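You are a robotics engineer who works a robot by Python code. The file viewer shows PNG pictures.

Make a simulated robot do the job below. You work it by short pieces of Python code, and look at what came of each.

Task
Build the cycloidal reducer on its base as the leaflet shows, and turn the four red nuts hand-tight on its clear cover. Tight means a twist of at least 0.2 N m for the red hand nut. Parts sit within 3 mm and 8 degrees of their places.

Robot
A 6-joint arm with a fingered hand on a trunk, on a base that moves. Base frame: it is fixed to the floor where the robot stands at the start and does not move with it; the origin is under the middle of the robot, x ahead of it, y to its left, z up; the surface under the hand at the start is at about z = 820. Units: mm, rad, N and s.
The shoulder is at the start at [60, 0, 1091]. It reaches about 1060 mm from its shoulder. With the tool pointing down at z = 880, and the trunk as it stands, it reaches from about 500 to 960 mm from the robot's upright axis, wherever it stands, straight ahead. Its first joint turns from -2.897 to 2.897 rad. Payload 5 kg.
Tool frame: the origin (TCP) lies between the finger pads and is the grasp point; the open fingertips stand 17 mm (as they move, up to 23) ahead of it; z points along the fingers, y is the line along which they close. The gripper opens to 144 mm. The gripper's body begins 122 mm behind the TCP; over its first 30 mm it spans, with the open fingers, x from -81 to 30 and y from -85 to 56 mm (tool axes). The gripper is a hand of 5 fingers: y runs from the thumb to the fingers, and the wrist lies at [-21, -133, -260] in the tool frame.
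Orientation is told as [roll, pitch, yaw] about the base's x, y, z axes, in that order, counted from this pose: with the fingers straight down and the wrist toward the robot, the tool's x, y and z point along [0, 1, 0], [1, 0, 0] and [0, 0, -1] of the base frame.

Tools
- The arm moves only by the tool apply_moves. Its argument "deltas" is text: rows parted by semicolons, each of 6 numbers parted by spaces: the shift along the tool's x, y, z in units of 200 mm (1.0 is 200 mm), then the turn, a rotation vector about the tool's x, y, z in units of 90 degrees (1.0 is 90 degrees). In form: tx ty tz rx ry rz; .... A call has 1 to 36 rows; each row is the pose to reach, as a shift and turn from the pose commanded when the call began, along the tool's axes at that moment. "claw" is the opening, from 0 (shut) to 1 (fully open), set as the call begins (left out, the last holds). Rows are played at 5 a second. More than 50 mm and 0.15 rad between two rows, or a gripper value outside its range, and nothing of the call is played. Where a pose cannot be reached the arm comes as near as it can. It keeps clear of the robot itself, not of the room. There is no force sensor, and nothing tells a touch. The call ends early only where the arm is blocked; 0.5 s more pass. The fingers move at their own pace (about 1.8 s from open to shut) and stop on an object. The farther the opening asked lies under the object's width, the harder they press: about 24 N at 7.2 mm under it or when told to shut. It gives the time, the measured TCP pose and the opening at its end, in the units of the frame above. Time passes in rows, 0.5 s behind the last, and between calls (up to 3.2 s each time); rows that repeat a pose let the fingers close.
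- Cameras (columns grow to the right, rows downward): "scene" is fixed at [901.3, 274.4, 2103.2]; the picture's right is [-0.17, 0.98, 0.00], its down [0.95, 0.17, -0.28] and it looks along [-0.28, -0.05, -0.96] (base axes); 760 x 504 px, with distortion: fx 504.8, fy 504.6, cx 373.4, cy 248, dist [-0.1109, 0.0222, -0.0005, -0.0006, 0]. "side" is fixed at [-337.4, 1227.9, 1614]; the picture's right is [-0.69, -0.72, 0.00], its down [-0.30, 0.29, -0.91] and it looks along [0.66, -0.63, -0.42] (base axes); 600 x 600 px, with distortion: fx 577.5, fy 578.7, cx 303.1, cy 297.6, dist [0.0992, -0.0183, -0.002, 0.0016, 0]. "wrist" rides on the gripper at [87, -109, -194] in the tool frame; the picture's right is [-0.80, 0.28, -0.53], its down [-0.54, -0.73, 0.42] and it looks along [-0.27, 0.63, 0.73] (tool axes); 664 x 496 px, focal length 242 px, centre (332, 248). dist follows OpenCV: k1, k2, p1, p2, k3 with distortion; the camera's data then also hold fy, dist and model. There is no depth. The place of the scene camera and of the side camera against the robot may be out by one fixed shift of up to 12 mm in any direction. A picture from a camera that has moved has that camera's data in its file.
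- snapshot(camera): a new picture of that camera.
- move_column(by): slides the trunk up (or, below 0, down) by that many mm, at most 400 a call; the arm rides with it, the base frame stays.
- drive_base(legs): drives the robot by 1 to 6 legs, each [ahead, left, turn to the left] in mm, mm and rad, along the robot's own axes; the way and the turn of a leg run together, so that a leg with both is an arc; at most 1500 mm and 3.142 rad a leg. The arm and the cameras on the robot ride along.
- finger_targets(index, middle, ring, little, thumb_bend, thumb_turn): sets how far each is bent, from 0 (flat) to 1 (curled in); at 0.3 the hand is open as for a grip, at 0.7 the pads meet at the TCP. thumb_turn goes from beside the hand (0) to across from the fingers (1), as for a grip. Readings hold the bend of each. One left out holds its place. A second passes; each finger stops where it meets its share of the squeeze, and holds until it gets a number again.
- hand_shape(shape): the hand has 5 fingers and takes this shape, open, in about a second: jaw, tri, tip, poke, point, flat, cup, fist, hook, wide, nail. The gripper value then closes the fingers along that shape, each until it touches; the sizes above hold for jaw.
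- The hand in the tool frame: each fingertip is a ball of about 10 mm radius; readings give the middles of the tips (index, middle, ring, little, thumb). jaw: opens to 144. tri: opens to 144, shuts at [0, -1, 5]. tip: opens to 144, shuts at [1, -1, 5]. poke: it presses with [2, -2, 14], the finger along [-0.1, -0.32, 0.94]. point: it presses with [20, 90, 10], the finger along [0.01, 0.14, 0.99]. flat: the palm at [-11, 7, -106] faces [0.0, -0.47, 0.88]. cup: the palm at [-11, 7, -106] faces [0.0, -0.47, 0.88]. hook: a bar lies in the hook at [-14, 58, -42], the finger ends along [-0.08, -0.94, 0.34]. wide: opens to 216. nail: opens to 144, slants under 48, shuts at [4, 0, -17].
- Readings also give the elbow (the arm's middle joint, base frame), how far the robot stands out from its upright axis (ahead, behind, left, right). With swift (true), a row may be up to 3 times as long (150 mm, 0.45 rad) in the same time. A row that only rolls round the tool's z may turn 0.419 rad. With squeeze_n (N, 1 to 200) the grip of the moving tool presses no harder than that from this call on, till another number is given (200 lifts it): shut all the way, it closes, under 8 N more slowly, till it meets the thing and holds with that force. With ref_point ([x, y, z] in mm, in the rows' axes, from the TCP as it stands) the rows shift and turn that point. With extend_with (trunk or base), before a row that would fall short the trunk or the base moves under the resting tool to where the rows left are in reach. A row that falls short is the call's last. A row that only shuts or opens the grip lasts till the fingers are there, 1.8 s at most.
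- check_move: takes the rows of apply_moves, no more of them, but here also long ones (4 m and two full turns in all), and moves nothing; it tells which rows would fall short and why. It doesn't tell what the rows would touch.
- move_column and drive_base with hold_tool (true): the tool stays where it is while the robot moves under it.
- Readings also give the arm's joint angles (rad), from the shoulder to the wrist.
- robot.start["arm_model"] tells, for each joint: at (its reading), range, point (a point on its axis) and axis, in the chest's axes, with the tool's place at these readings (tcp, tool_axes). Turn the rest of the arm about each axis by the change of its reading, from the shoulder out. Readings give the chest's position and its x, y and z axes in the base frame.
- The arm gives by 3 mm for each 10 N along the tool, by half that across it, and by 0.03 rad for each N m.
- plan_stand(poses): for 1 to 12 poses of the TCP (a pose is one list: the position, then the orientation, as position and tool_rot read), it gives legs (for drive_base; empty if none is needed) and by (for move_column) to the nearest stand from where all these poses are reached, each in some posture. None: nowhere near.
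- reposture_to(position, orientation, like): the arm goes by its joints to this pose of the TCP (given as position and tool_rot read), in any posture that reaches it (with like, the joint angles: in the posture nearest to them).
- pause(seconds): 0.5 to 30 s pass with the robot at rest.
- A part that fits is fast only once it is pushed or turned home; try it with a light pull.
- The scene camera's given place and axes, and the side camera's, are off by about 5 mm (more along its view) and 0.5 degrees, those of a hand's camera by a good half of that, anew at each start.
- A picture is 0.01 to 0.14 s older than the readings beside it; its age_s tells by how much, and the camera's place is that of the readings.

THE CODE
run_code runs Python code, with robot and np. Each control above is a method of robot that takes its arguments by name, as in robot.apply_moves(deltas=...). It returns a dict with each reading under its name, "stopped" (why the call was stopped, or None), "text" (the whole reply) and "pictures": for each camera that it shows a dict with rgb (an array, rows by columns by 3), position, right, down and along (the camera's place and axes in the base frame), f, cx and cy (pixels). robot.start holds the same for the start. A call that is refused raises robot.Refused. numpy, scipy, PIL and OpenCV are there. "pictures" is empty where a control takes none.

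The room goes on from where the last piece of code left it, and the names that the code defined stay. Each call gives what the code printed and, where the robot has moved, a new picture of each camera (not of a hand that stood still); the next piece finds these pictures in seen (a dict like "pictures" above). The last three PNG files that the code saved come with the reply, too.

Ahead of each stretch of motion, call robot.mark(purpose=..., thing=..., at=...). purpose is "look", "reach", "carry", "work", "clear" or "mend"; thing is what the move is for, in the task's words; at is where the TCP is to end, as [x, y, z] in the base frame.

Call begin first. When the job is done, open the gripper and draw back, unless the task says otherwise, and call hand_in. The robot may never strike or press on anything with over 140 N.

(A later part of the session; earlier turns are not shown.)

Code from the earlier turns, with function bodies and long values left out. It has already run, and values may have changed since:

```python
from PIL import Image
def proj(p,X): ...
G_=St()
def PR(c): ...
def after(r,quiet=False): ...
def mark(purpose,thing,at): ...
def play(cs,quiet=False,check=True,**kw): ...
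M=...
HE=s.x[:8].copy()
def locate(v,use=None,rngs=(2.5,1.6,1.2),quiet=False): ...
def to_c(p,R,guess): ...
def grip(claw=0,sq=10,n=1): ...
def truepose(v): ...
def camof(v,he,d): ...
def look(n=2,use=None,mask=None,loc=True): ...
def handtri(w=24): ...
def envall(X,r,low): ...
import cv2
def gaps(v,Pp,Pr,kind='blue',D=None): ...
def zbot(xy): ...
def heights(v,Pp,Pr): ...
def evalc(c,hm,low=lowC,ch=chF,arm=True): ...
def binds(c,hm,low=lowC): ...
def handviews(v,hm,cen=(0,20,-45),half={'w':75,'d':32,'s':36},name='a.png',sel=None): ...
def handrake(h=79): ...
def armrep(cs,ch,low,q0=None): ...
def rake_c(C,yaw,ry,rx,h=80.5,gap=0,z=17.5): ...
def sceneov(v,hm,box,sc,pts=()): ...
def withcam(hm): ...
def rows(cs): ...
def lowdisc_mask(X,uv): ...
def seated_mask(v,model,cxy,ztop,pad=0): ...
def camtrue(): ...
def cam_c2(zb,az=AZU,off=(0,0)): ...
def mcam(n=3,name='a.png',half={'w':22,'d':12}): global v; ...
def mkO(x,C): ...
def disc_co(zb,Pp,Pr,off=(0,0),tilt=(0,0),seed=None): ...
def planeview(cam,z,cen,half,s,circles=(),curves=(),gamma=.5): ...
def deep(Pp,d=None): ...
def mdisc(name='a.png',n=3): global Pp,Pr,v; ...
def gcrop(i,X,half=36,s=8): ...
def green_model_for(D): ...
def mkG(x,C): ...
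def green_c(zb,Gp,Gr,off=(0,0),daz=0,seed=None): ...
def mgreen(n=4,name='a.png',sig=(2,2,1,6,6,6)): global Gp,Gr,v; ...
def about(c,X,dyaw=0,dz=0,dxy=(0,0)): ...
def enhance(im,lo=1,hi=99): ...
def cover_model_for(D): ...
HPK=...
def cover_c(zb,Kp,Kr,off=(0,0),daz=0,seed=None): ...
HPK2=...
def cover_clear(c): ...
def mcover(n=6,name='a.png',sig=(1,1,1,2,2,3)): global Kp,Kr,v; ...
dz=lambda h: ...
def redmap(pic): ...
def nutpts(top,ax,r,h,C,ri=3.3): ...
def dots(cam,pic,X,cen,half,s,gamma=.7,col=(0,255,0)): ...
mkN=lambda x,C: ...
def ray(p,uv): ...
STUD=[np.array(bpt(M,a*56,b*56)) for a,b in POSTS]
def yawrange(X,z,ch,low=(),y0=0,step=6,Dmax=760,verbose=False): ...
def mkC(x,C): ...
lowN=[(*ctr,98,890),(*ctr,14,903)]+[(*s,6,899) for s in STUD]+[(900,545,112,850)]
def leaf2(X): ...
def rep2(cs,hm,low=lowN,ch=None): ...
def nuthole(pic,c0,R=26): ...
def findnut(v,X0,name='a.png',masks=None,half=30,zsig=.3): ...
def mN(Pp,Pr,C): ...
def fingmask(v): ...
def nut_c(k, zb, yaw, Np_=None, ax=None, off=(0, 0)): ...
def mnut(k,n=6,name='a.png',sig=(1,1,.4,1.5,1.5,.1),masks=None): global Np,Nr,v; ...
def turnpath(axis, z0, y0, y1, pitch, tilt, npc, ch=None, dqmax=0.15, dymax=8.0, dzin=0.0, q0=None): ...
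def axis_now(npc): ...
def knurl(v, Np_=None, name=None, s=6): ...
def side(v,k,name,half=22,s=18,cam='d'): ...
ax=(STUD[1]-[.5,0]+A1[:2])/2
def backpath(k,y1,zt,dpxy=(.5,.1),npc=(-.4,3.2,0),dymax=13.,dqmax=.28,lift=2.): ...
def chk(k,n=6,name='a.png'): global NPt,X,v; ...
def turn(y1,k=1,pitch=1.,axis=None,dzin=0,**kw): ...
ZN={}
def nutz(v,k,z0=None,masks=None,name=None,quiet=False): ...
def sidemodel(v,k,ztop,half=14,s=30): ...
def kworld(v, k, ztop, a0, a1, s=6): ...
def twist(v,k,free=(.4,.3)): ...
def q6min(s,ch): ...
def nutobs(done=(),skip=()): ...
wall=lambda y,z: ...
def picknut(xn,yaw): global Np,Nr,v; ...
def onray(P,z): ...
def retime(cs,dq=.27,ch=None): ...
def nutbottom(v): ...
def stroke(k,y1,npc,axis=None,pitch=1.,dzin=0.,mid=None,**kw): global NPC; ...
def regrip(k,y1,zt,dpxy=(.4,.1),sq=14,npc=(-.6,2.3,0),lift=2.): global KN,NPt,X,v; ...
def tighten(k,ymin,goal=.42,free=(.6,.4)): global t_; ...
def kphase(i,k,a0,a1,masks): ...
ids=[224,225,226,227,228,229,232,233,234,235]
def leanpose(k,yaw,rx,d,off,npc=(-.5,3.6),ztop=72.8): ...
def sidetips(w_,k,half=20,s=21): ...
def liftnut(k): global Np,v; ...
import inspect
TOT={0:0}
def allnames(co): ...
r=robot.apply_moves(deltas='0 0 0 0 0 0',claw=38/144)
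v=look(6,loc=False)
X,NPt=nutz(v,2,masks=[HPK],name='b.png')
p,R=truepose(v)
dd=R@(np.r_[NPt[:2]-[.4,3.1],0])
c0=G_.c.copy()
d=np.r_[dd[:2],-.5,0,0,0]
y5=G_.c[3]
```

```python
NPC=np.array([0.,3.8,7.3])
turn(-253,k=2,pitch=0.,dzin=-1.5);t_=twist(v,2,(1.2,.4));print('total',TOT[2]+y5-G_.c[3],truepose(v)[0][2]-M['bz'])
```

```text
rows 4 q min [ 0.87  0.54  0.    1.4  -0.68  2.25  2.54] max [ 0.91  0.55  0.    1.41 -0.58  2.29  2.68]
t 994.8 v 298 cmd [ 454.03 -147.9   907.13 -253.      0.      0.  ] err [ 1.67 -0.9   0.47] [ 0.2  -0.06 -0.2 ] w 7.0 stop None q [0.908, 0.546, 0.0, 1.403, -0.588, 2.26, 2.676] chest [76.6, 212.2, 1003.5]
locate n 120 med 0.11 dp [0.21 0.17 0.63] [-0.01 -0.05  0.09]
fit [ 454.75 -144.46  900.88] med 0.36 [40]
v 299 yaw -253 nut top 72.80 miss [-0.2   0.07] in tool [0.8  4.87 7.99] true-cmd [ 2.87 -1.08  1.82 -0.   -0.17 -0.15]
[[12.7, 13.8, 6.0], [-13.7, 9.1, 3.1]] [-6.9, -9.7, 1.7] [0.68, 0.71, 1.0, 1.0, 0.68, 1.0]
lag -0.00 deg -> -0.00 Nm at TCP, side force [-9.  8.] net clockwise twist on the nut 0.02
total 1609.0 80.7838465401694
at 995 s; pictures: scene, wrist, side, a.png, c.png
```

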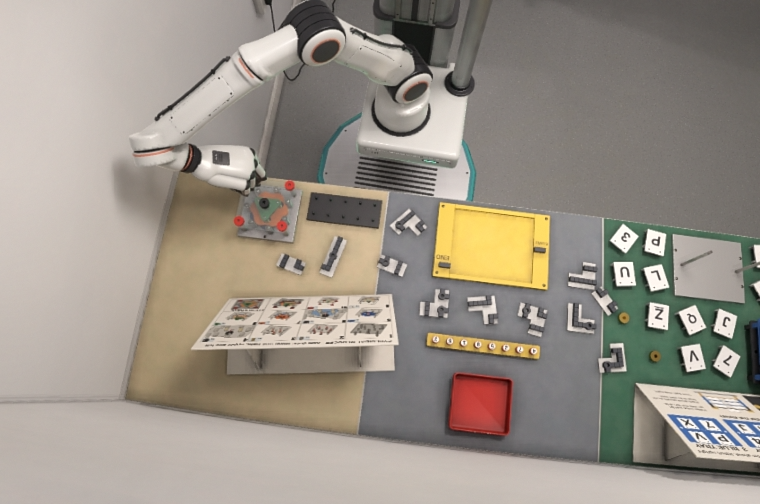

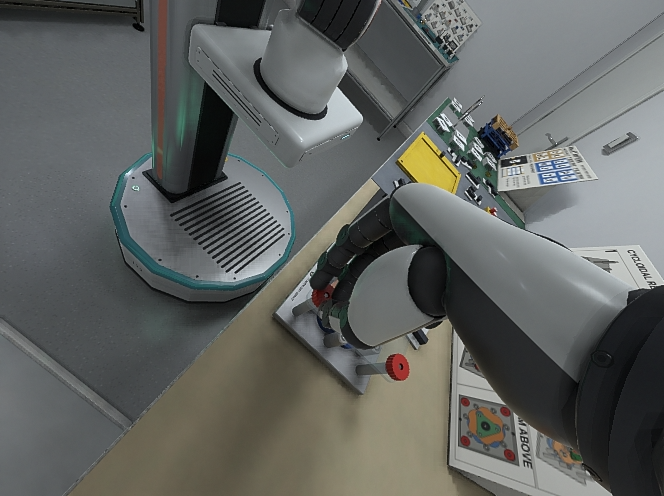

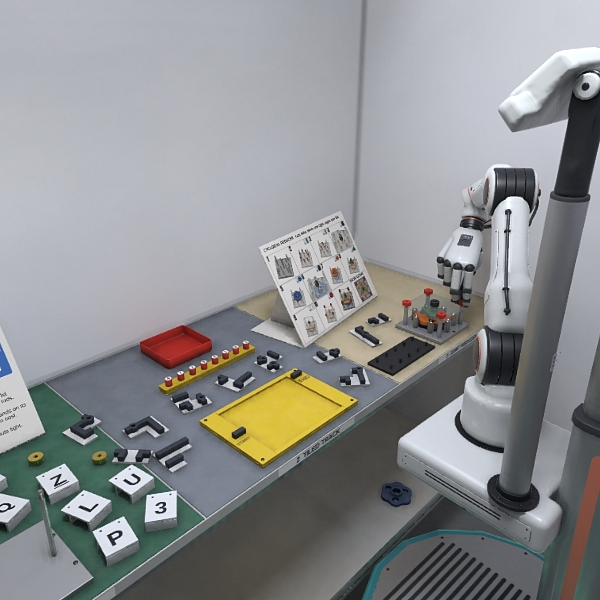

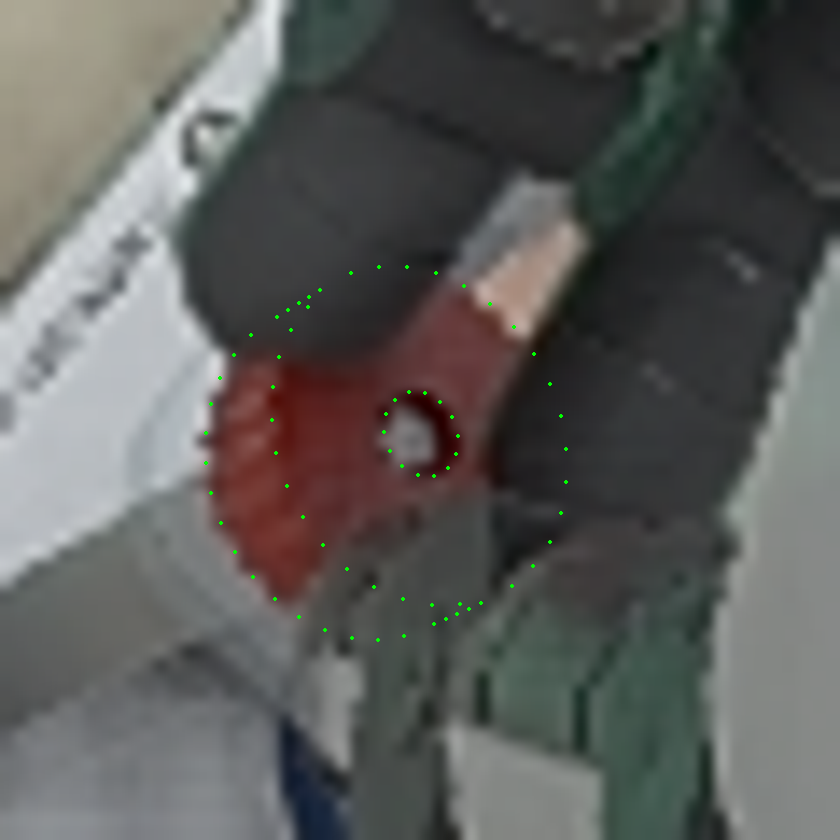

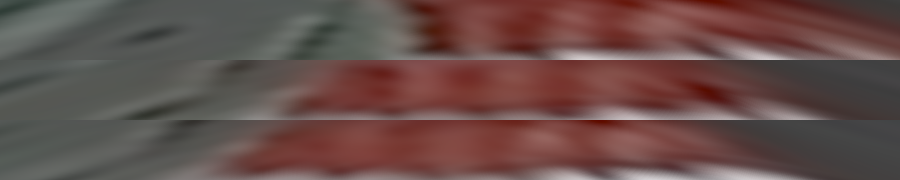

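```python
for i_,w_ in enumerate(G_.views):
    if 'p0' not in w_ or i_<150: continue
    pp_,RR_=truepose(w_)
    ks=[k for k in range(4) if np.linalg.norm(pp_[:2]-STUD[k])<12]
    if not ks or pp_[2]-M['bz']>83.5: continue
    k=ks[0];dd=to_c(pp_,RR_,w_['c'])-w_['c'];nt=RR_.T@(np.r_[STUD[k],M['bz']+73]-pp_);ft=w_['st']['fingertips']
    if k in (1,3): print(i_,'s',k,'t',w_['st']['time_s'],'yaw %.0f'%w_['c'][3],'rx %.0f'%w_['c'][5],'z %.1f'%(pp_[2]-M['bz']),'d',dd[:4].round(2),'nut',nt[:2].round(1),'w',w_['st']['width'],ft[0],ft[1],ft[4])
```

```text
, 18.5, 4.6] [-12.5, 18.1, 5.2] [0.6, -16.0, 3.6]
182 s 1 t 504.8 yaw -264 rx 0 z 80.5 d [ 1.86 -0.38 -1.59  0.05] nut [0.8 4.2] w 41.7 [12.6, 30.7, 5.9] [-12.5, 29.6, 4.7] [0.0, -30.9, 4.2]
183 s 1 t 512.1 yaw 58 rx 0 z 81.1 d [ 1.29 -0.5  -1.04  0.04] nut [0.6 3.3] w 41.7 [12.6, 30.7, 5.9] [-12.5, 29.6, 4.7] [0.0, -30.9, 4.2]
184 s 1 t 514.4 yaw 58 rx 0 z 80.6 d [ 1.13 -0.35 -1.58 -0.21] nut [0.4 3.2] w 18.7 [13.0, 16.8, 5.6] [-13.2, 18.6, 4.7] [-0.2, -17.4, 2.8]
185 s 1 t 521.5 yaw -80 rx 0 z 81.1 d [ 0.15  0.35 -0.69 -0.02] nut [-0.2  3.9] w 17.0 [12.4, 17.2, 6.1] [-13.0, 19.1, 4.8] [-0.3, -16.6, 3.1]
186 s 1 t 525.2 yaw -180 rx 0 z 79.7 d [ 1.01  0.48 -1.74  0.34] nut [-0.2  4.1] w 17.7 [11.7, 18.2, 4.9] [-11.8, 19.7, 3.6] [0.3, -15.7, 2.5]
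187 s 1 t 526.9 yaw -202 rx 0 z 80.5 d [ 1.36  0.5  -0.88 -0.08] nut [0.2 4.2] w 17.8 [11.7, 18.2, 4.9] [-11.8, 19.7, 3.6] [0.3, -15.7, 2.5]
188 s 1 t 529.6 yaw -264 rx 0 z 79.7 d [ 0.78 -0.25 -1.55 -0.06] nut [-0.3  4. ] w 18.0 [12.4, 16.6, 5.4] [-13.3, 18.7, 3.6] [0.4, -16.1, 3.2]
189 s 1 t 531.3 yaw -264 rx 0 z 80.3 d [ 1.37 -0.14 -0.98 -0.05] nut [0.3 3.9] w 42.0 [12.2, 29.5, 6.4] [-12.5, 30.0, 5.8] [0.0, -33.1, 3.9]
190 s 1 t 538.6 yaw 58 rx 0 z 80.5 d [ 0.98 -1.03 -0.92  0.08] nut [0.6 3.9] w 38.8 [12.2, 29.5, 6.4] [-12.5, 30.0, 5.8] [0.1, -31.3, 4.9]
191 s 1 t 540.1 yaw 58 rx 0 z 80.4 d [ 0.7  -0.54 -1.07 -0.14] nut [0.1 3.6] w 15.4 [11.7, 18.2, 5.5] [-12.5, 19.5, 5.9] [0.2, -16.6, 4.2]
192 s 1 t 547.4 yaw -115 rx 0 z 80.4 d [ 0.34  0.62 -0.7   0.27] nut [-0.1  4. ] w 14.5 [13.0, 16.9, 4.7] [-12.7, 19.9, 4.3] [0.8, -15.6, 4.2]
193 s 1 t 549.2 yaw -138 rx 0 z 80.1 d [ 0.37  0.18 -0.96  0.06] nut [-0.2  3.5] w 14.1 [12.1, 17.0, 5.8] [-12.5, 18.1, 5.1] [-0.2, -15.0, 2.8]
194 s 1 t 552.1 yaw -205 rx 0 z 80.5 d [ 1.09 -0.47 -1.06  0.68] nut [-0.8  4.2] w 15.6 [12.8, 16.7, 4.1] [-12.6, 18.6, 6.2] [-1.7, -14.8, 3.0]
195 s 1 t 553.2 yaw -212 rx 0 z 80.3 d [ 0.99 -0.43 -1.22  0.73] nut [-0.7  4.2] w 15.7 [12.8, 17.3, 4.5] [-12.0, 19.1, 4.6] [-1.0, -14.8, 2.8]
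196 s 1 t 555.7 yaw -264 rx 0 z 80.1 d [-4.72 -1.33 -2.43  0.58] nut [-6.   4.3] w 14.0 [12.5, 11.9, 3.9] [-12.7, 21.9, 5.7] [3.8, -13.9, 3.9]
197 s 1 t 557.2 yaw -264 rx 0 z 81.0 d [ 1.75 -0.26 -1.46  0.03] nut [0.6 4. ] w 39.3 [11.4, 29.0, 5.9] [-12.2, 30.0, 6.4] [0.6, -31.2, 5.6]
198 s 1 t 561.2 yaw -88 rx 0 z 80.2 d [0.72 0.58 0.08 0.01] nut [-1.   3.7] w 39.8 [11.4, 29.0, 5.9] [-12.2, 30.0, 6.4] [0.0, -31.4, 5.0]
199 s 1 t 563.1 yaw -88 rx 0 z 79.3 d [ 0.02  2.12 -0.85 -0.02] nut [-0.3  5.3] w 20.5 [11.7, 19.5, 4.3] [-14.5, 20.0, 4.8] [0.6, -15.3, 3.0]
200 s 1 t 564.4 yaw -98 rx 0 z 79.6 d [ 0.88  1.19 -0.49  0.04] nut [-0.8  5.3] w 18.9 [12.3, 19.7, 4.3] [-11.3, 21.1, 5.7] [-1.5, -15.1, 4.0]
201 s 1 t 565.7 yaw -108 rx 0 z 79.6 d [ 1.46  1.01 -0.55  0.59] nut [-1.3  5.4] w 18.3 [12.3, 19.7, 4.3] [-11.3, 21.1, 5.7] [-2.9, -14.9, 3.1]
202 s 1 t 566.5 yaw -114 rx 0 z 79.7 d [ 1.89  1.13 -0.45  1.22] nut [-1.6  5.7] w 17.7 [13.0, 19.5, 3.2] [-12.8, 21.0, 5.1] [-3.9, -15.8, 2.7]
203 s 1 t 568.0 yaw -114 rx 0 z 80.1 d [ 1.27  1.11 -0.03  0.05] nut [-0.9  5.5] w 45.0 [11.2, 34.7, 5.9] [-13.0, 30.7, 5.0] [-0.2, -31.4, 3.9]
213 s 3 t 604.9 yaw -254 rx 1 z 82.6 d [ 0.61  0.24 -0.2   0.04] nut [-1.7  1.5] w 15.4 [12.2, 14.1, 4.8] [-12.3, 19.2, 5.6] [-0.6, -18.6, 4.0]
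214 s 3 t 613.8 yaw 72 rx 0 z 83.1 d [ 1.55  0.05  0.12 -0.05] nut [0.5 1.9] w 39.4 [12.8, 30.2, 6.0] [-12.0, 30.0, 6.3] [0.0, -32.1, 4.1]
215 s 3 t 627.1 yaw -254 rx 0 z 80.6 d [ 0.78  0.65 -1.47  0.25] nut [-0.1  1.8] w 15.7 [13.1, 15.3, 6.0] [-12.2, 16.2, 5.7] [0.1, -19.7, 2.8]
216 s 3 t 635.6 yaw 72 rx 0 z 82.5 d [ 2.15 -0.15  0.1   0.27] nut [1.2 2. ] w 41.8 [11.8, 29.7, 6.0] [-12.0, 29.5, 5.1] [0.6, -31.1, 3.5]
217 s 3 t 649.2 yaw -254 rx 0 z 80.4 d [ 1.27  0.92 -1.06 -0.06] nut [0.4 1.7] w 18.0 [12.8, 16.6, 5.1] [-12.3, 16.2, 5.2] [1.0, -19.5, 3.3]
218 s 3 t 658.1 yaw 72 rx 0 z 81.7 d [ 1.31 -0.42 -0.3   0.15] nut [0.2 2.7] w 41.4 [13.2, 29.4, 4.9] [-11.7, 30.8, 5.5] [-0.1, -31.0, 4.4]
219 s 3 t 671.2 yaw -254 rx 0 z 79.9 d [ 1.1  -0.37 -1.59 -0.01] nut [-0.1  3. ] w 18.1 [12.4, 18.5, 4.9] [-13.5, 17.5, 3.7] [0.3, -17.7, 3.8]
220 s 3 t 680.1 yaw 72 rx 0 z 82.2 d [1.09 0.12 0.5  0.23] nut [0.  3.1] w 40.3 [11.6, 29.9, 6.3] [-11.9, 29.9, 5.1] [-0.5, -32.4, 3.9]
221 s 3 t 681.8 yaw 72 rx 0 z 81.1 d [ 1.13  1.2  -0.68  0.04] nut [-0.3  2.1] w 16.8 [12.6, 15.0, 5.6] [-12.8, 18.2, 5.3] [1.5, -18.7, 2.3]
222 s 3 t 688.7 yaw -105 rx 0 z 79.9 d [ 0.29  0.33 -1.54  0.2 ] nut [-0.1  2.7] w 15.3 [13.0, 16.1, 5.9] [-11.9, 17.3, 4.3] [0.0, -17.5, 3.4]
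223 s 3 t 690.4 yaw -127 rx 0 z 80.0 d [ 0.43  0.47 -1.38  0.15] nut [-0.2  2.8] w 15.4 [13.7, 15.5, 5.0] [-13.3, 16.8, 5.2] [0.4, -17.7, 2.9]
224 s 3 t 692.0 yaw -149 rx 0 z 79.7 d [ 0.51  0.45 -1.65  0.41] nut [-0.3  2.8] w 14.9 [13.4, 14.8, 5.9] [-13.3, 16.8, 5.2] [-0.9, -18.1, 3.3]
225 s 3 t 693.2 yaw -160 rx 0 z 80.0 d [ 0.9   0.48 -1.41  0.11] nut [-0.3  3.1] w 13.8 [12.9, 12.4, 5.0] [-12.7, 15.5, 4.0] [-0.2, -15.1, 3.5]
226 s 3 t 694.7 yaw -182 rx 0 z 80.0 d [ 1.35 -0.3  -1.32  0.3 ] nut [-1.   3.5] w 13.6 [12.9, 12.4, 5.0] [-12.0, 15.6, 4.8] [-0.8, -15.8, 2.1]
227 s 3 t 696.4 yaw -204 rx 0 z 80.0 d [ 0.73 -0.23 -1.35  0.57] nut [-0.9  3.1] w 12.0 [13.7, 11.2, 5.1] [-12.0, 15.6, 4.8] [-1.6, -14.6, 3.1]
228 s 3 t 697.2 yaw -211 rx 0 z 79.9 d [ 0.68 -0.49 -1.42  0.55] nut [-1.1  3.3] w 12.3 [13.7, 11.2, 5.1] [-12.0, 15.6, 4.8] [-1.8, -14.7, 2.4]
229 s 3 t 698.0 yaw -218 rx 0 z 80.7 d [ 0.4  -0.77 -0.62  0.74] nut [-1.5  3.3] w 11.7 [13.1, 10.2, 5.2] [-13.3, 16.0, 5.1] [-1.8, -16.2, 3.1]
230 s 3 t 699.0 yaw -225 rx 0 z 80.5 d [-0.82 -1.71 -0.81  0.42] nut [-2.9  3.2] w 11.9 [12.1, 8.9, 4.3] [-13.3, 16.0, 5.1] [9.7, -13.0, 1.8]
231 s 3 t 700.3 yaw -236 rx 0 z 81.9 d [-2.49 -2.86  0.59  0.42] nut [-4.8  3.7] w 8.2 [11.7, 4.9, 3.4] [-12.9, 17.9, 6.1] [5.4, -15.3, 4.1]
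232 s 3 t 703.8 yaw -200 rx 0 z 79.6 d [ 0.8   2.23  0.14 -0.08] nut [1.5 2.8] w 38.9 [12.3, 30.7, 5.9] [-12.7, 29.5, 5.6] [0.0, -31.0, 4.2]
233 s 3 t 705.3 yaw -200 rx 0 z 80.1 d [ 0.4   2.27  0.68 -0.27] nut [1.5 2.4] w 6.1 [13.7, 13.2, 6.2] [-12.6, 13.6, 5.1] [0.0, -16.3, 4.0]
234 s 3 t 706.8 yaw -216 rx 0 z 81.6 d [3.84 1.21 2.22 0.16] nut [2.3 5.4] w 2.7 [14.6, 13.6, 6.7] [-14.3, 5.8, 3.5] [-3.8, -10.5, 3.3]
235 s 3 t 708.5 yaw -216 rx 0 z 80.0 d [ 0.22  1.53  0.55 -0.02] nut [0.4 2.2] w 40.6 [12.8, 31.3, 6.6] [-11.7, 30.3, 4.8] [0.5, -32.7, 4.9]
236 s 3 t 711.1 yaw -166 rx -8 z 75.7 d [ 1.9   2.08 -2.05 -0.  ] nut [0.3 5.3] w 40.3 [13.5, 30.5, 6.2] [-11.7, 30.3, 4.8] [0.0, -31.9, 3.8]
237 s 3 t 712.7 yaw -156 rx -8 z 75.9 d [ 1.27  1.63 -2.56 -0.05] nut [-0.5  3.7] w 40.3 [13.5, 30.5, 6.2] [-11.7, 30.3, 4.8] [0.0, -31.9, 3.8]
238 s 3 t 714.4 yaw -156 rx -8 z 79.3 d [ 1.91  2.34  0.87 -0.02] nut [-0.1  4.1] w 3.8 [14.6, 11.3, 7.4] [-12.6, 14.1, 5.2] [0.0, -14.2, 3.3]
240 s 3 t 715.8 yaw -168 rx -8 z 79.3 d [2.22 1.04 0.8  0.17] nut [-1.4  4. ] w 3.8 [12.6, 7.5, 6.3] [-12.6, 15.8, 6.2] [-6.2, -13.1, 3.2]
241 s 3 t 717.0 yaw -176 rx -8 z 79.4 d [3.06 2.7  0.98 0.11] nut [0.3 5. ] w 4.0 [14.8, 9.9, 6.3] [-12.8, 13.4, 4.8] [-8.3, -10.5, 2.2]
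242 s 3 t 720.1 yaw -146 rx -2 z 80.1 d [ 0.25  1.48 -1.34  0.09] nut [0. 3.] w 39.5 [12.0, 30.2, 5.4] [-12.1, 29.8, 6.8] [-0.2, -31.3, 4.8]
243 s 3 t 722.8 yaw -146 rx -2 z 79.2 d [ 0.72  1.48 -1.68 -0.06] nut [-0.7  4.5] w 16.3 [12.9, 17.3, 6.1] [-14.8, 19.7, 5.1] [-0.9, -15.6, 2.9]
244 s 3 t 724.2 yaw -160 rx -2 z 79.3 d [ 1.87  0.33 -1.6   0.06] nut [-2.1  5.1] w 14.1 [11.3, 12.4, 4.1] [-12.4, 18.2, 4.0] [-3.2, -13.7, 1.7]
245 s 3 t 725.3 yaw -168 rx -2 z 79.9 d [ 1.73 -0.38 -1.05  0.57] nut [-2.6  5. ] w 13.6 [11.9, 10.9, 4.1] [-12.4, 18.2, 4.0] [-5.0, -13.4, 2.3]
246 s 3 t 726.1 yaw -173 rx -2 z 80.0 d [ 2.18 -0.63 -0.88  0.56] nut [-2.8  5.5] w 14.0 [11.9, 10.9, 4.1] [-13.2, 18.9, 5.1] [-4.9, -12.1, 1.9]
247 s 3 t 727.6 yaw -173 rx -2 z 80.1 d [ 1.37  0.66 -0.83  0.22] nut [-1.4  4.9] w 39.1 [12.5, 29.4, 5.5] [-12.9, 28.8, 4.9] [0.5, -30.0, 3.7]
at 995 s; pictures: none, as the robot has not moved
```

```python
TOT[2]+=y5-G_.c[3];v_t=v
mark('mend','red nut',G_.c+dz(2.5));play([G_.c+dz(1.),G_.c+dz(2.5)],claw=40/144)
v=look(6,loc=False);v['mask']=[HPK];locate(v);X,NPt=nutz(v,2,masks=[HPK],name='a.png');v_o=v
cs=backpath(2,4,909.1,dpxy=(.8,.7),npc=(-.2,4.0,0),lift=2.4);assert len(cs)<=36
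hm=handtri(42);e=min(envall(PR(c)[0]+hm[:,:3]@PR(c)[1].T,hm[:,3],lowN)[:4].min() for c in cs);assert e>25,e
mark('reach','red nut',cs[-1]);play(cs)
v=look(6,loc=False);v['mask']=[HPK];locate(v);X,NPt=nutz(v,2,masks=[HPK],name='b.png');print(truepose(v)[0][2]-M['bz'])
```

```text
t 995.7 v 299 cmd [ 454.03 -147.9   909.63 -253.      0.      0.  ] err [-0.23  1.   -1.03] [ 0.29  0.03 -0.2 ] w 39.2 stop None q [0.909, 0.543, 0.0, 1.412, -0.586, 2.257, 2.679] chest [76.4, 212.4, 1003.5]
locate n 97 med 0.14 dp [ 0.72  0.23 -0.34] [-0.03 -0.01  0.01]
fit [ 454.86 -144.18  900.38] med 0.39 [63]
v 300 yaw -253 nut top 72.71 miss [-0.2   0.08] in tool [-0.79  2.44  7.36] true-cmd [ 0.67  0.77 -1.4  -0.19  0.02 -0.3 ]
rows 28 q min [ 0.56 -0.18  0.    1.4  -1.1   0.41 -1.89] max [1.12 0.55 0.   2.31 0.56 2.33 2.63]
t 1001.8 v 300 cmd [ 450.12 -145.38  909.1     4.      0.      0.  ] err [-0.42  0.38 -0.1 ] [ 0.03 -0.4  -0.1 ] w 39.3 stop None q [1.136, 0.059, 0.0, 2.073, 0.504, 1.073, -1.963] chest [76.8, 211.8, 1004.9]
locate n 366 med 0.1 dp [ 0.73 -0.04 -0.81] [-0.04  0.05  0.03]
fit [ 455.18 -144.62  900.86] med 0.2 [60]
v 301 yaw 4 nut top 73.01 miss [0.06 0.1 ] in tool [0.41 4.22 7.52] true-cmd [ 0.64  0.17 -0.43 -0.04 -0.02 -0.31]
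80.50123808822036
at 1002 s; pictures: scene, wrist, side, a.png, b.png
```

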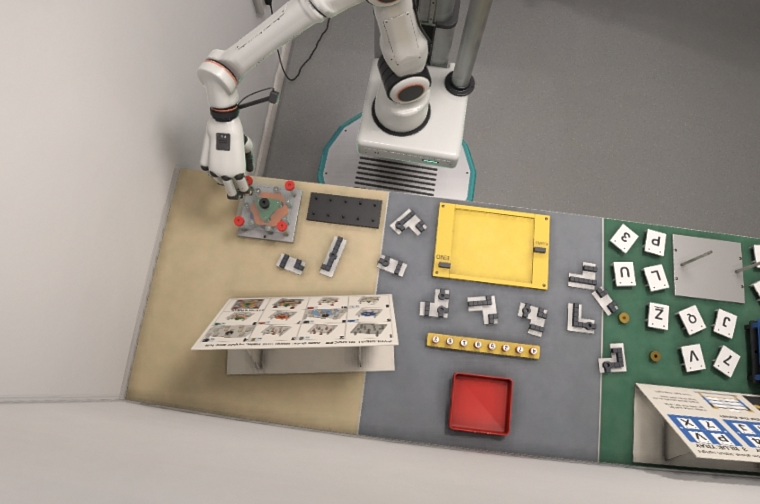

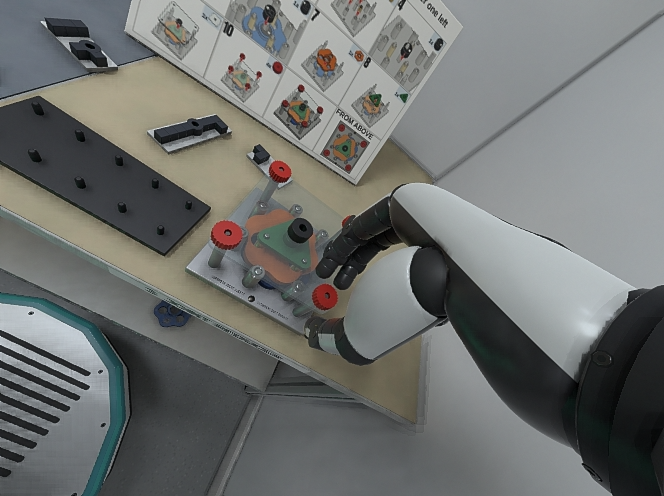

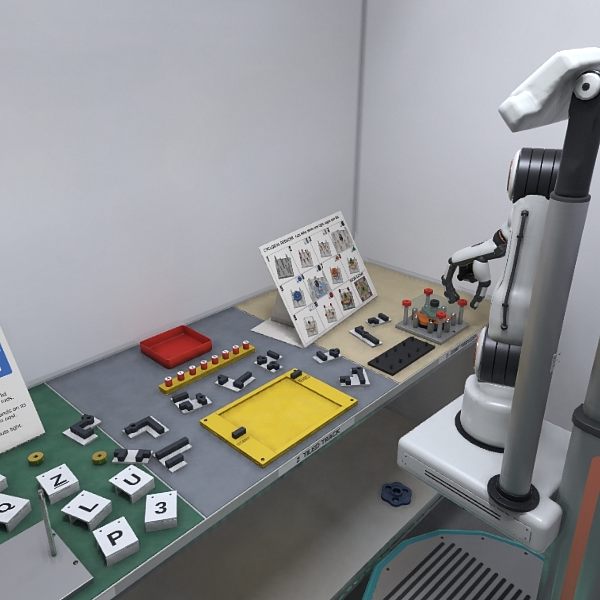

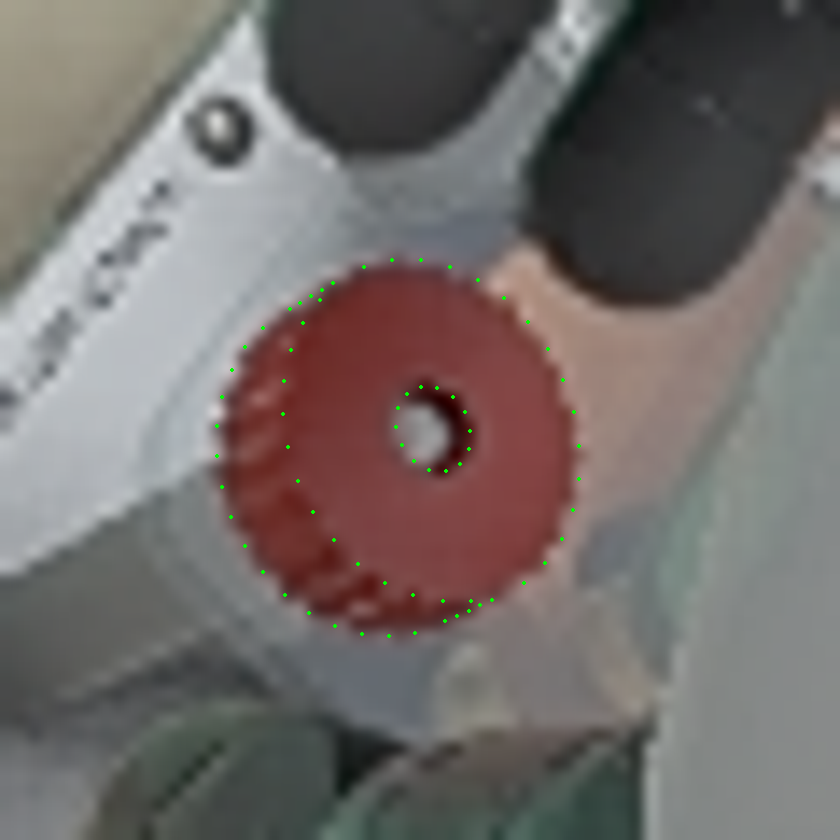

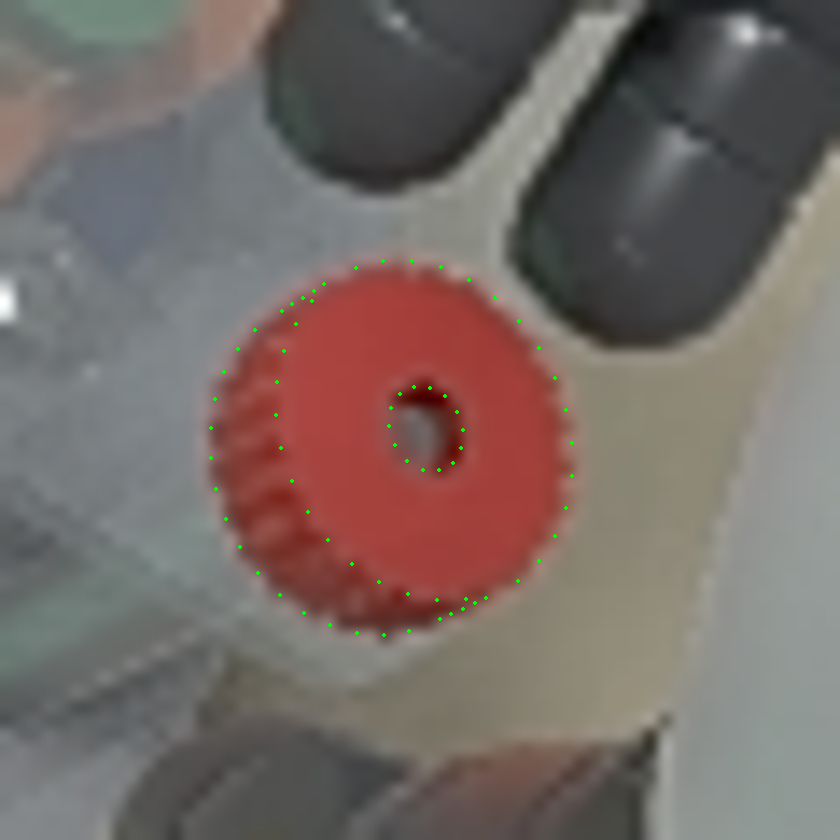

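```python
p,R=truepose(v);dd=R@(np.r_[NPt[:2]-[-.2,4.2],0]);c0=G_.c.copy();d=np.r_[dd[:2],-.7,0,0,0]
mark('work','red nut',c0+d);play([c0+d])
grip(0,14,1);KN=[];chk(2);print(truepose(v)[0][2]-M['bz']);t_=twist(v,2,(.7,.3))
```

```text
t 1002.0 v 301 cmd [ 450.1  -144.76  908.4     4.      0.      0.  ] err [-0.5  -0.04  0.5 ] [ 0.14 -0.33 -0.05] w 39.3 stop None q [1.136, 0.061, 0.0, 2.073, 0.504, 1.075, -1.962] chest [76.8, 211.8, 1004.8]
t 1003.7 v 301 cmd [ 450.1  -144.76  908.4     4.      0.      0.  ] err [1.5  0.66 0.2 ] [ 0.07 -0.17 -0.22] w 8.6 stop None q [1.134, 0.058, 0.0, 2.073, 0.503, 1.073, -1.958] chest [76.8, 211.9, 1004.8]
[12.5, 11.9, 6.1] [0.0, -13.5, 2.8]
locate n 369 med 0.11 dp [-0.53  0.43  0.14] [0.06 0.03 0.01]
fit [ 455.12 -144.5   901.35] med 0.21 [29]
v 302 yaw 4 nut top 73.34 miss [0.1  0.16] in tool [-0.2   4.36  8.02] true-cmd [ 0.53  0.22  1.11 -0.21  0.14 -0.23]
[[12.5, 11.9, 6.1], [-13.6, 15.0, 4.8]] [0.0, -13.5, 2.8] [0.67, 0.68, 0.96, 0.97, 0.67, 1.0]
81.33908764659259
lag -0.21 deg -> -0.12 Nm at TCP, side force [1. 0.] net clockwise twist on the nut -0.12
at 1004 s; pictures: scene, wrist, side, a.png, c.png
```

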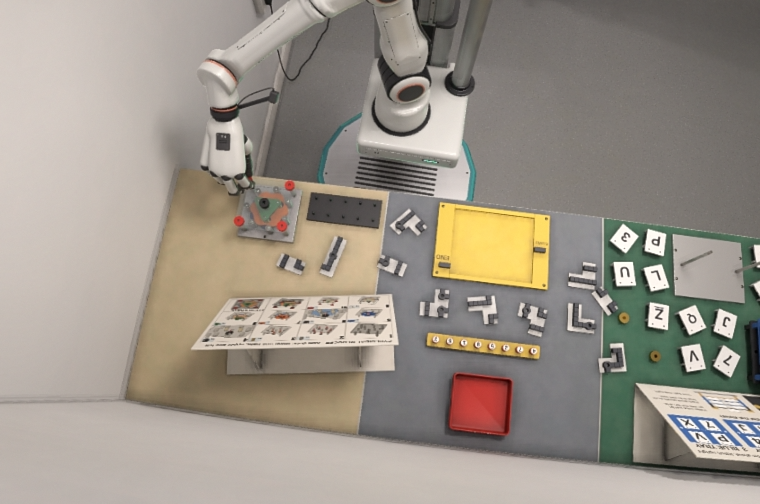

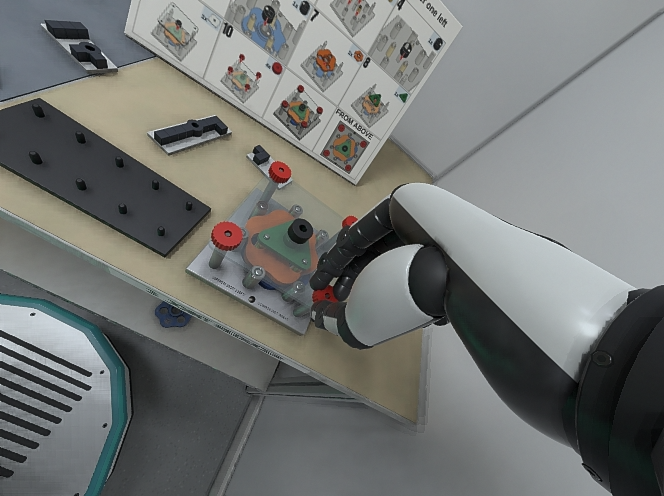

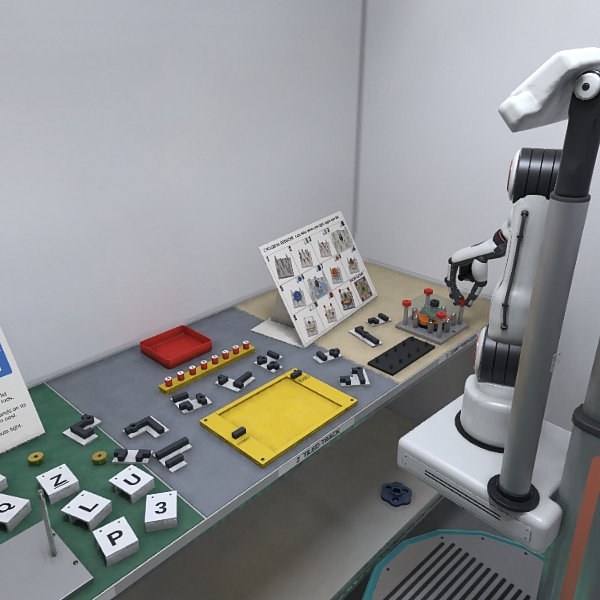

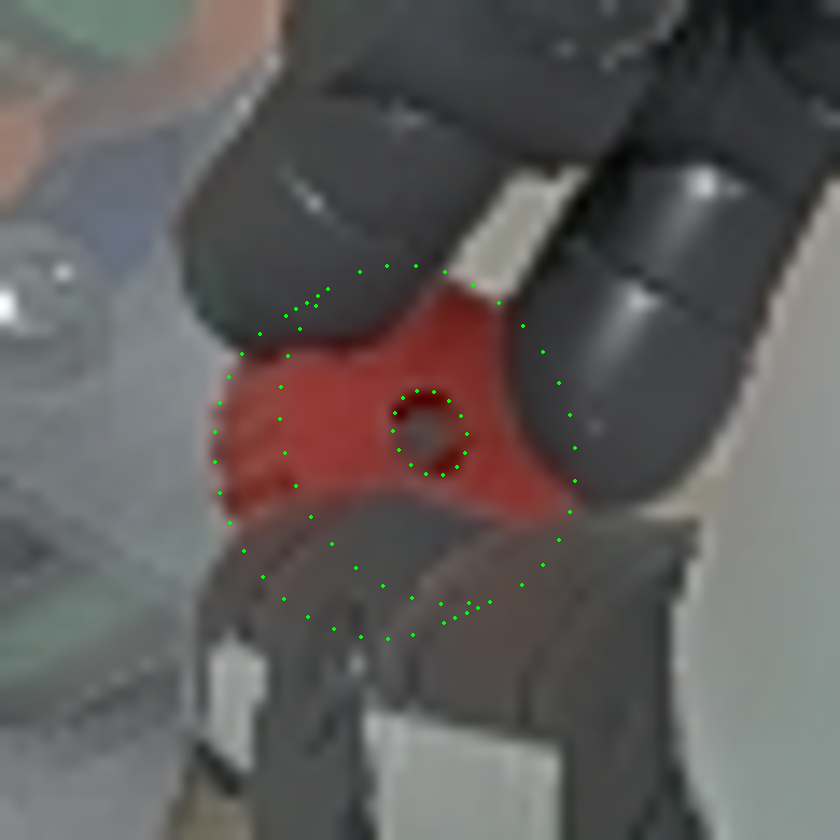

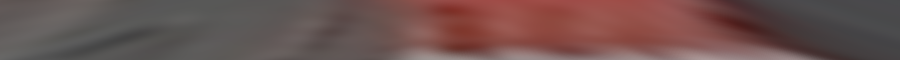

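```python
NPC=np.array([-.2,4.3,7.3]);y5=G_.c[3];v_0=v
mark('work','red nut',G_.c)
turn(-14,k=2,pitch=0.,dzin=-1.8);t_=twist(v,2,(.6,.3));print(truepose(v)[0][2]-M['bz'])
```

```text
rows 6 q min [ 1.09 -0.04  0.    2.08  0.51  0.8  -1.96] max [ 1.13  0.06  0.    2.2   0.58  1.06 -1.6 ]
t 1005.4 v 302 cmd [ 450.28 -143.43  906.6   -14.      0.      0.  ] err [-1.28  0.03  2.2 ] [-0.06  0.01 -0.21] w 7.2 stop None q [1.094, -0.047, 0.0, 2.19, 0.567, 0.81, -1.593] chest [75.9, 212.7, 1003.5]
locate n 366 med 0.12 dp [ 0.26 -0.42  0.39] [ 0.01 -0.05  0.02]
fit [ 454.9  -144.36  901.55] med 0.36 [34]
v 303 yaw -14 nut top 73.11 miss [0.1  0.08] in tool [1.24 6.04 8.25] true-cmd [-1.42 -0.81  2.92 -0.19  0.05 -0.01]
[[15.5, 13.1, 6.2], [-14.1, 13.8, 4.6]] [-3.1, -11.8, 2.8] [0.67, 0.69, 1.0, 1.0, 0.68, 1.0]
lag -0.19 deg -> -0.11 Nm at TCP, side force [11.  6.] net clockwise twist on the nut -0.07
81.35548056167625
at 1006 s; pictures: scene, wrist, side, a.png, c.png
```

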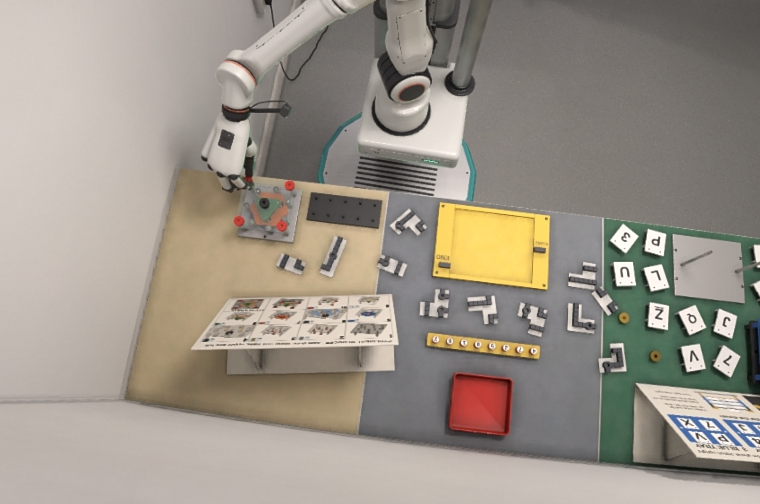

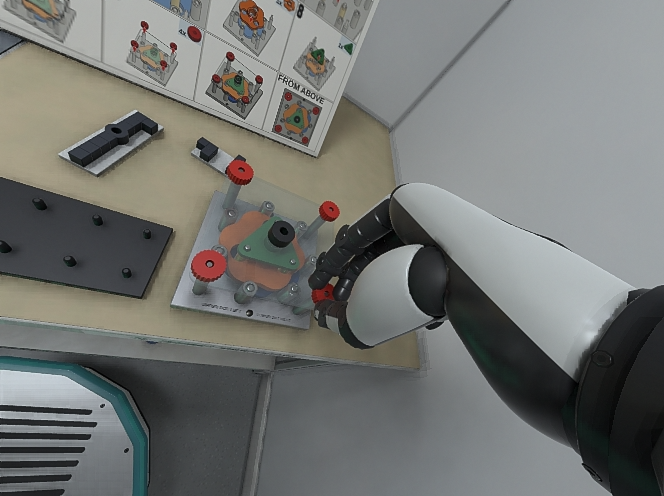

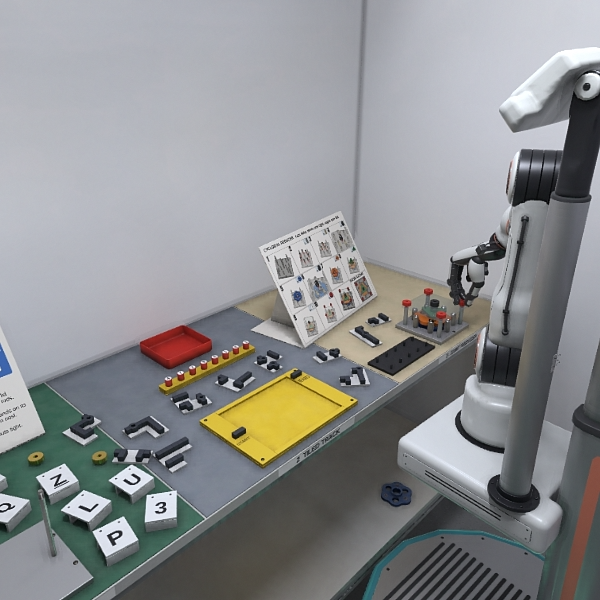

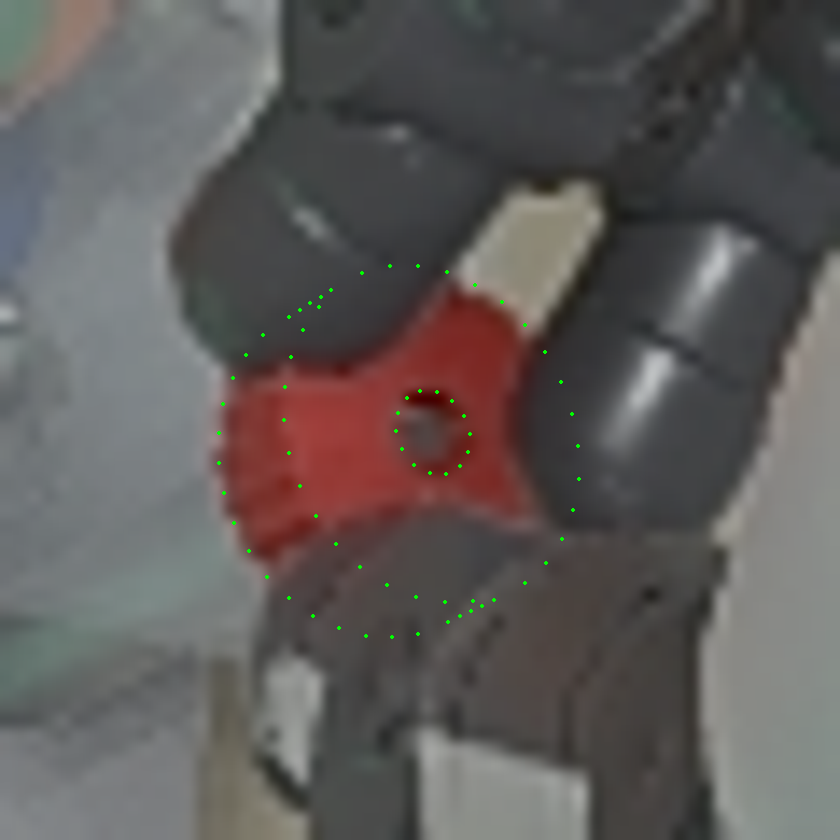

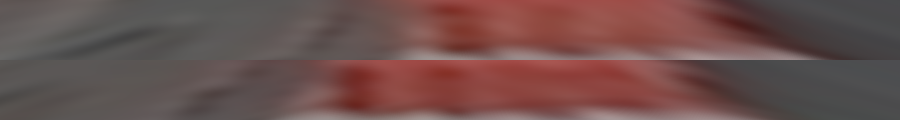

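```python
def kprof(w_,k=2,zt=None,span=(-75,75),s=4):
    cam=camof(w_,HE,w_['dp']);C=cam['position'];az=np.degrees(np.arctan2(C[1]-STUD[k][1],C[0]-STUD[k][0]))
    # nut top from this view
    z0=ZN[k];X_,_=nutz(w_,k,masks=w_.get('mask') if w_.get('mask')==[HPK] else [HPK2],quiet=True);ZN[k]=z0
    a=np.arange(az+span[0],az+span[1],1/s);z=np.linspace(-2,-8,13)
    P=np.stack(np.broadcast_arrays(X_[0]+12.5*np.cos(np.radians(a))[None],X_[1]+12.5*np.sin(np.radians(a))[None],X_[2]+z[:,None]),-1).reshape(-1,3)
    uv=proj(cam,P).reshape(len(z),len(a),2).astype(np.float32);im=cv2.remap(w_['w']['rgb'].astype(np.float32),uv[...,0],uv[...,1],cv2.INTER_CUBIC)
    red=(im[...,0]>1.35*im[...,1]).mean(0)>.9;g=np.log(im.sum(-1).clip(5)).mean(0)
    from scipy.ndimage import gaussian_filter1d as gf
    wgt=red*1.;g=g-gf(g*wgt,8*s)/np.maximum(gf(wgt,8*s),1e-3)
    return a,g*wgt,wgt
import matplotlib;matplotlib.use('Agg');import matplotlib.pyplot as plt
ids=[287,290,291,292,296,297,298,299,300,301,302,303]
fig,ax=plt.subplots(len(ids),1,figsize=(12,14))
for a_,i_ in zip(ax,ids):
    w_=G_.views[i_];a,g,wg=kprof(w_);a_.plot(a,g);a_.set_ylabel('%d\n%.0f'%(i_,w_['c'][3]));a_.grid()
    sp={N:np.sum(g*np.exp(-1j*N*np.radians(a)))/max(wg.sum(),1) for N in range(18,31)}
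    Nb=max(sp,key=lambda N:abs(sp[N]));print(i_,'yaw %.0f'%w_['c'][3],'best N',Nb,'span %.0f'%(wg.sum()/4),{N:(round(abs(sp[N]),3),round(np.degrees(np.angle(sp[N])))) for N in (20,22,24)})
plt.tight_layout();plt.savefig('a.png',dpi=70)
```

```text
Traceback (most recent call last):
  File "code378", line 12, in <module>
    import matplotlib;matplotlib.use('Agg');import matplotlib.pyplot as plt
    ^^^^^^^^^^^^^^^^^
ModuleNotFoundError: No module named 'matplotlib'
at 1006 s; pictures: none, as the robot has not moved
```

```python
from PIL import ImageDraw
def kplot(ids,k=2,Ns=(20,22,24),name='a.png'):
    im=Image.new('RGB',(1200,90*len(ids)),'white');dr=ImageDraw.Draw(im)
    for j,i_ in enumerate(ids):
        w_=G_.views[i_];a,g,wg=kprof(w_,k);a0=round(a.mean()/30)*30-100
        for t in range(a0-a0%15,a0+200,15): dr.line([((t-a0)*6,j*90+12),((t-a0)*6,j*90+88)],fill=(210,210,210));dr.text(((t-a0)*6+2,j*90+76),str(t),fill='gray')
        dr.line([((x-a0)*6,j*90+48-y*160) for x,y in zip(a,g)],fill='blue');dr.text((2,j*90+2),'%d yaw %.0f'%(i_,w_['c'][3]),fill='red')
        sp={N:np.sum(g*np.exp(-1j*N*np.radians(a)))/max(wg.sum(),1) for N in range(16,33)}
        Nb=max(sp,key=lambda N:abs(sp[N]));print(i_,'yaw %.0f'%w_['c'][3],'best N',Nb,'span %.0f'%(wg.sum()/4),{N:(round(abs(sp[N]),3),round(np.degrees(np.angle(sp[N])))) for N in Ns})
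    im.save(name)
kplot([287,290,291,292,296,297,298,299,300,301,302,303])
```

```text
fit [ 455.06 -144.45  901.58] med 0.24 [63]
287 yaw 63 best N 21 span 150 {20: (np.float64(0.052), -68), 22: (np.float64(0.061), -112), 24: (np.float64(0.001), -172)}
fit [ 454.8  -144.79  901.3 ] med 0.37 [57]
290 yaw -100 best N 21 span 150 {20: (np.float64(0.06), 152), 22: (np.float64(0.052), 24), 24: (np.float64(0.013), 129)}
fit [ 454.83 -144.77  901.39] med 0.37 [59]
291 yaw -100 best N 26 span 150 {20: (np.float64(0.044), 122), 22: (np.float64(0.053), 26), 24: (np.float64(0.007), 159)}
fit [ 454.78 -144.83  901.12] med 0.32 [58]
292 yaw -100 best N 21 span 150 {20: (np.float64(0.054), 169), 22: (np.float64(0.06), 44), 24: (np.float64(0.008), 15)}
fit [ 454.66 -144.63  900.6 ] med 0.32 [59]
296 yaw -226 best N 22 span 150 {20: (np.float64(0.03), 62), 22: (np.float64(0.064), -156), 24: (np.float64(0.03), 60)}
Traceback (most recent call last):
  File "code379", line 11, in <module>
    kplot([287,290,291,292,296,297,298,299,300,301,302,303])
    ~~~~~^^^^^^^^^^^^^^^^^^^^^^^^^^^^^^^^^^^^^^^^^^^^^^^^^^^
  File "code379", line 5, in kplot
    w_=G_.views[i_];a,g,wg=kprof(w_,k);a0=round(a.mean()/30)*30-100
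                           ~~~~~^^^^^^
  File "code378", line 4, in kprof
    z0=ZN[k];X_,_=nutz(w_,k,masks=w_.get('mask') if w_.get('mask')==[HPK] else [HPK2],quiet=True);ZN[k]=z0
                                                    ^^^^^^^^^^^^^^^^^^^^^
ValueError: operands could not be broadcast together with shapes (18,2) (21,2)
at 1006 s; pictures: none, as the robot has not moved
```

```python
src=inspect.getsource(kprof).replace("masks=w_.get('mask') if w_.get('mask')==[HPK] else [HPK2]","masks=[HPK] if w_['st']['width']>30 else [HPK2]");exec(src)
kplot([287,290,291,292,293,294,296,297,298,299,300,301,302,303],Ns=(21,22))
```

```text
fit [ 455.06 -144.45  901.58] med 0.24 [63]
287 yaw 63 best N 21 span 150 {21: (np.float64(0.065), 90), 22: (np.float64(0.061), -112)}
fit [ 454.8  -144.79  901.3 ] med 0.37 [57]
290 yaw -100 best N 21 span 150 {21: (np.float64(0.064), 86), 22: (np.float64(0.052), 24)}
fit [ 454.83 -144.77  901.39] med 0.37 [59]
291 yaw -100 best N 26 span 150 {21: (np.float64(0.055), 75), 22: (np.float64(0.053), 26)}
fit [ 454.78 -144.83  901.12] med 0.32 [58]
292 yaw -100 best N 21 span 150 {21: (np.float64(0.063), 103), 22: (np.float64(0.06), 44)}
fit [ 454.8  -144.66  901.33] med 0.21 [32]
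293 yaw -100 best N 25 span 66 {21: (np.float64(0.078), 131), 22: (np.float64(0.082), 104)}
fit [ 454.92 -144.78  900.94] med 0.32 [28]
294 yaw -195 best N 22 span 28 {21: (np.float64(0.104), 18), 22: (np.float64(0.104), 99)}
fit [ 454.66 -144.63  900.6 ] med 0.32 [59]
296 yaw -226 best N 22 span 150 {21: (np.float64(0.054), 126), 22: (np.float64(0.064), -156)}
fit [ 454.95 -144.81  900.81] med 0.43 [41]
297 yaw -226 best N 25 span 73 {21: (np.float64(0.073), -172), 22: (np.float64(0.082), -74)}
fit [ 454.96 -144.96  901.24] med 0.42 [37]
298 yaw -244 best N 20 span 82 {21: (np.float64(0.052), 4), 22: (np.float64(0.047), 109)}
fit [ 454.72 -144.56  901.04] med 0.35 [40]
299 yaw -253 best N 24 span 85 {21: (np.float64(0.034), -67), 22: (np.float64(0.042), 46)}
fit [ 454.84 -144.22  900.45] med 0.39 [63]
300 yaw -253 best N 21 span 150 {21: (np.float64(0.083), -88), 22: (np.float64(0.073), 17)}
fit [ 455.12 -144.58  900.98] med 0.23 [60]
301 yaw 4 best N 22 span 150 {21: (np.float64(0.036), -7), 22: (np.float64(0.039), -153)}
fit [ 455.1  -144.49  901.39] med 0.22 [29]
302 yaw 4 best N 22 span 69 {21: (np.float64(0.054), 159), 22: (np.float64(0.063), 46)}
fit [ 454.93 -144.4   901.47] med 0.35 [34]
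303 yaw -14 best N 24 span 76 {21: (np.float64(0.011), 150), 22: (np.float64(0.038), 8)}
at 1006 s; pictures: a.png
```

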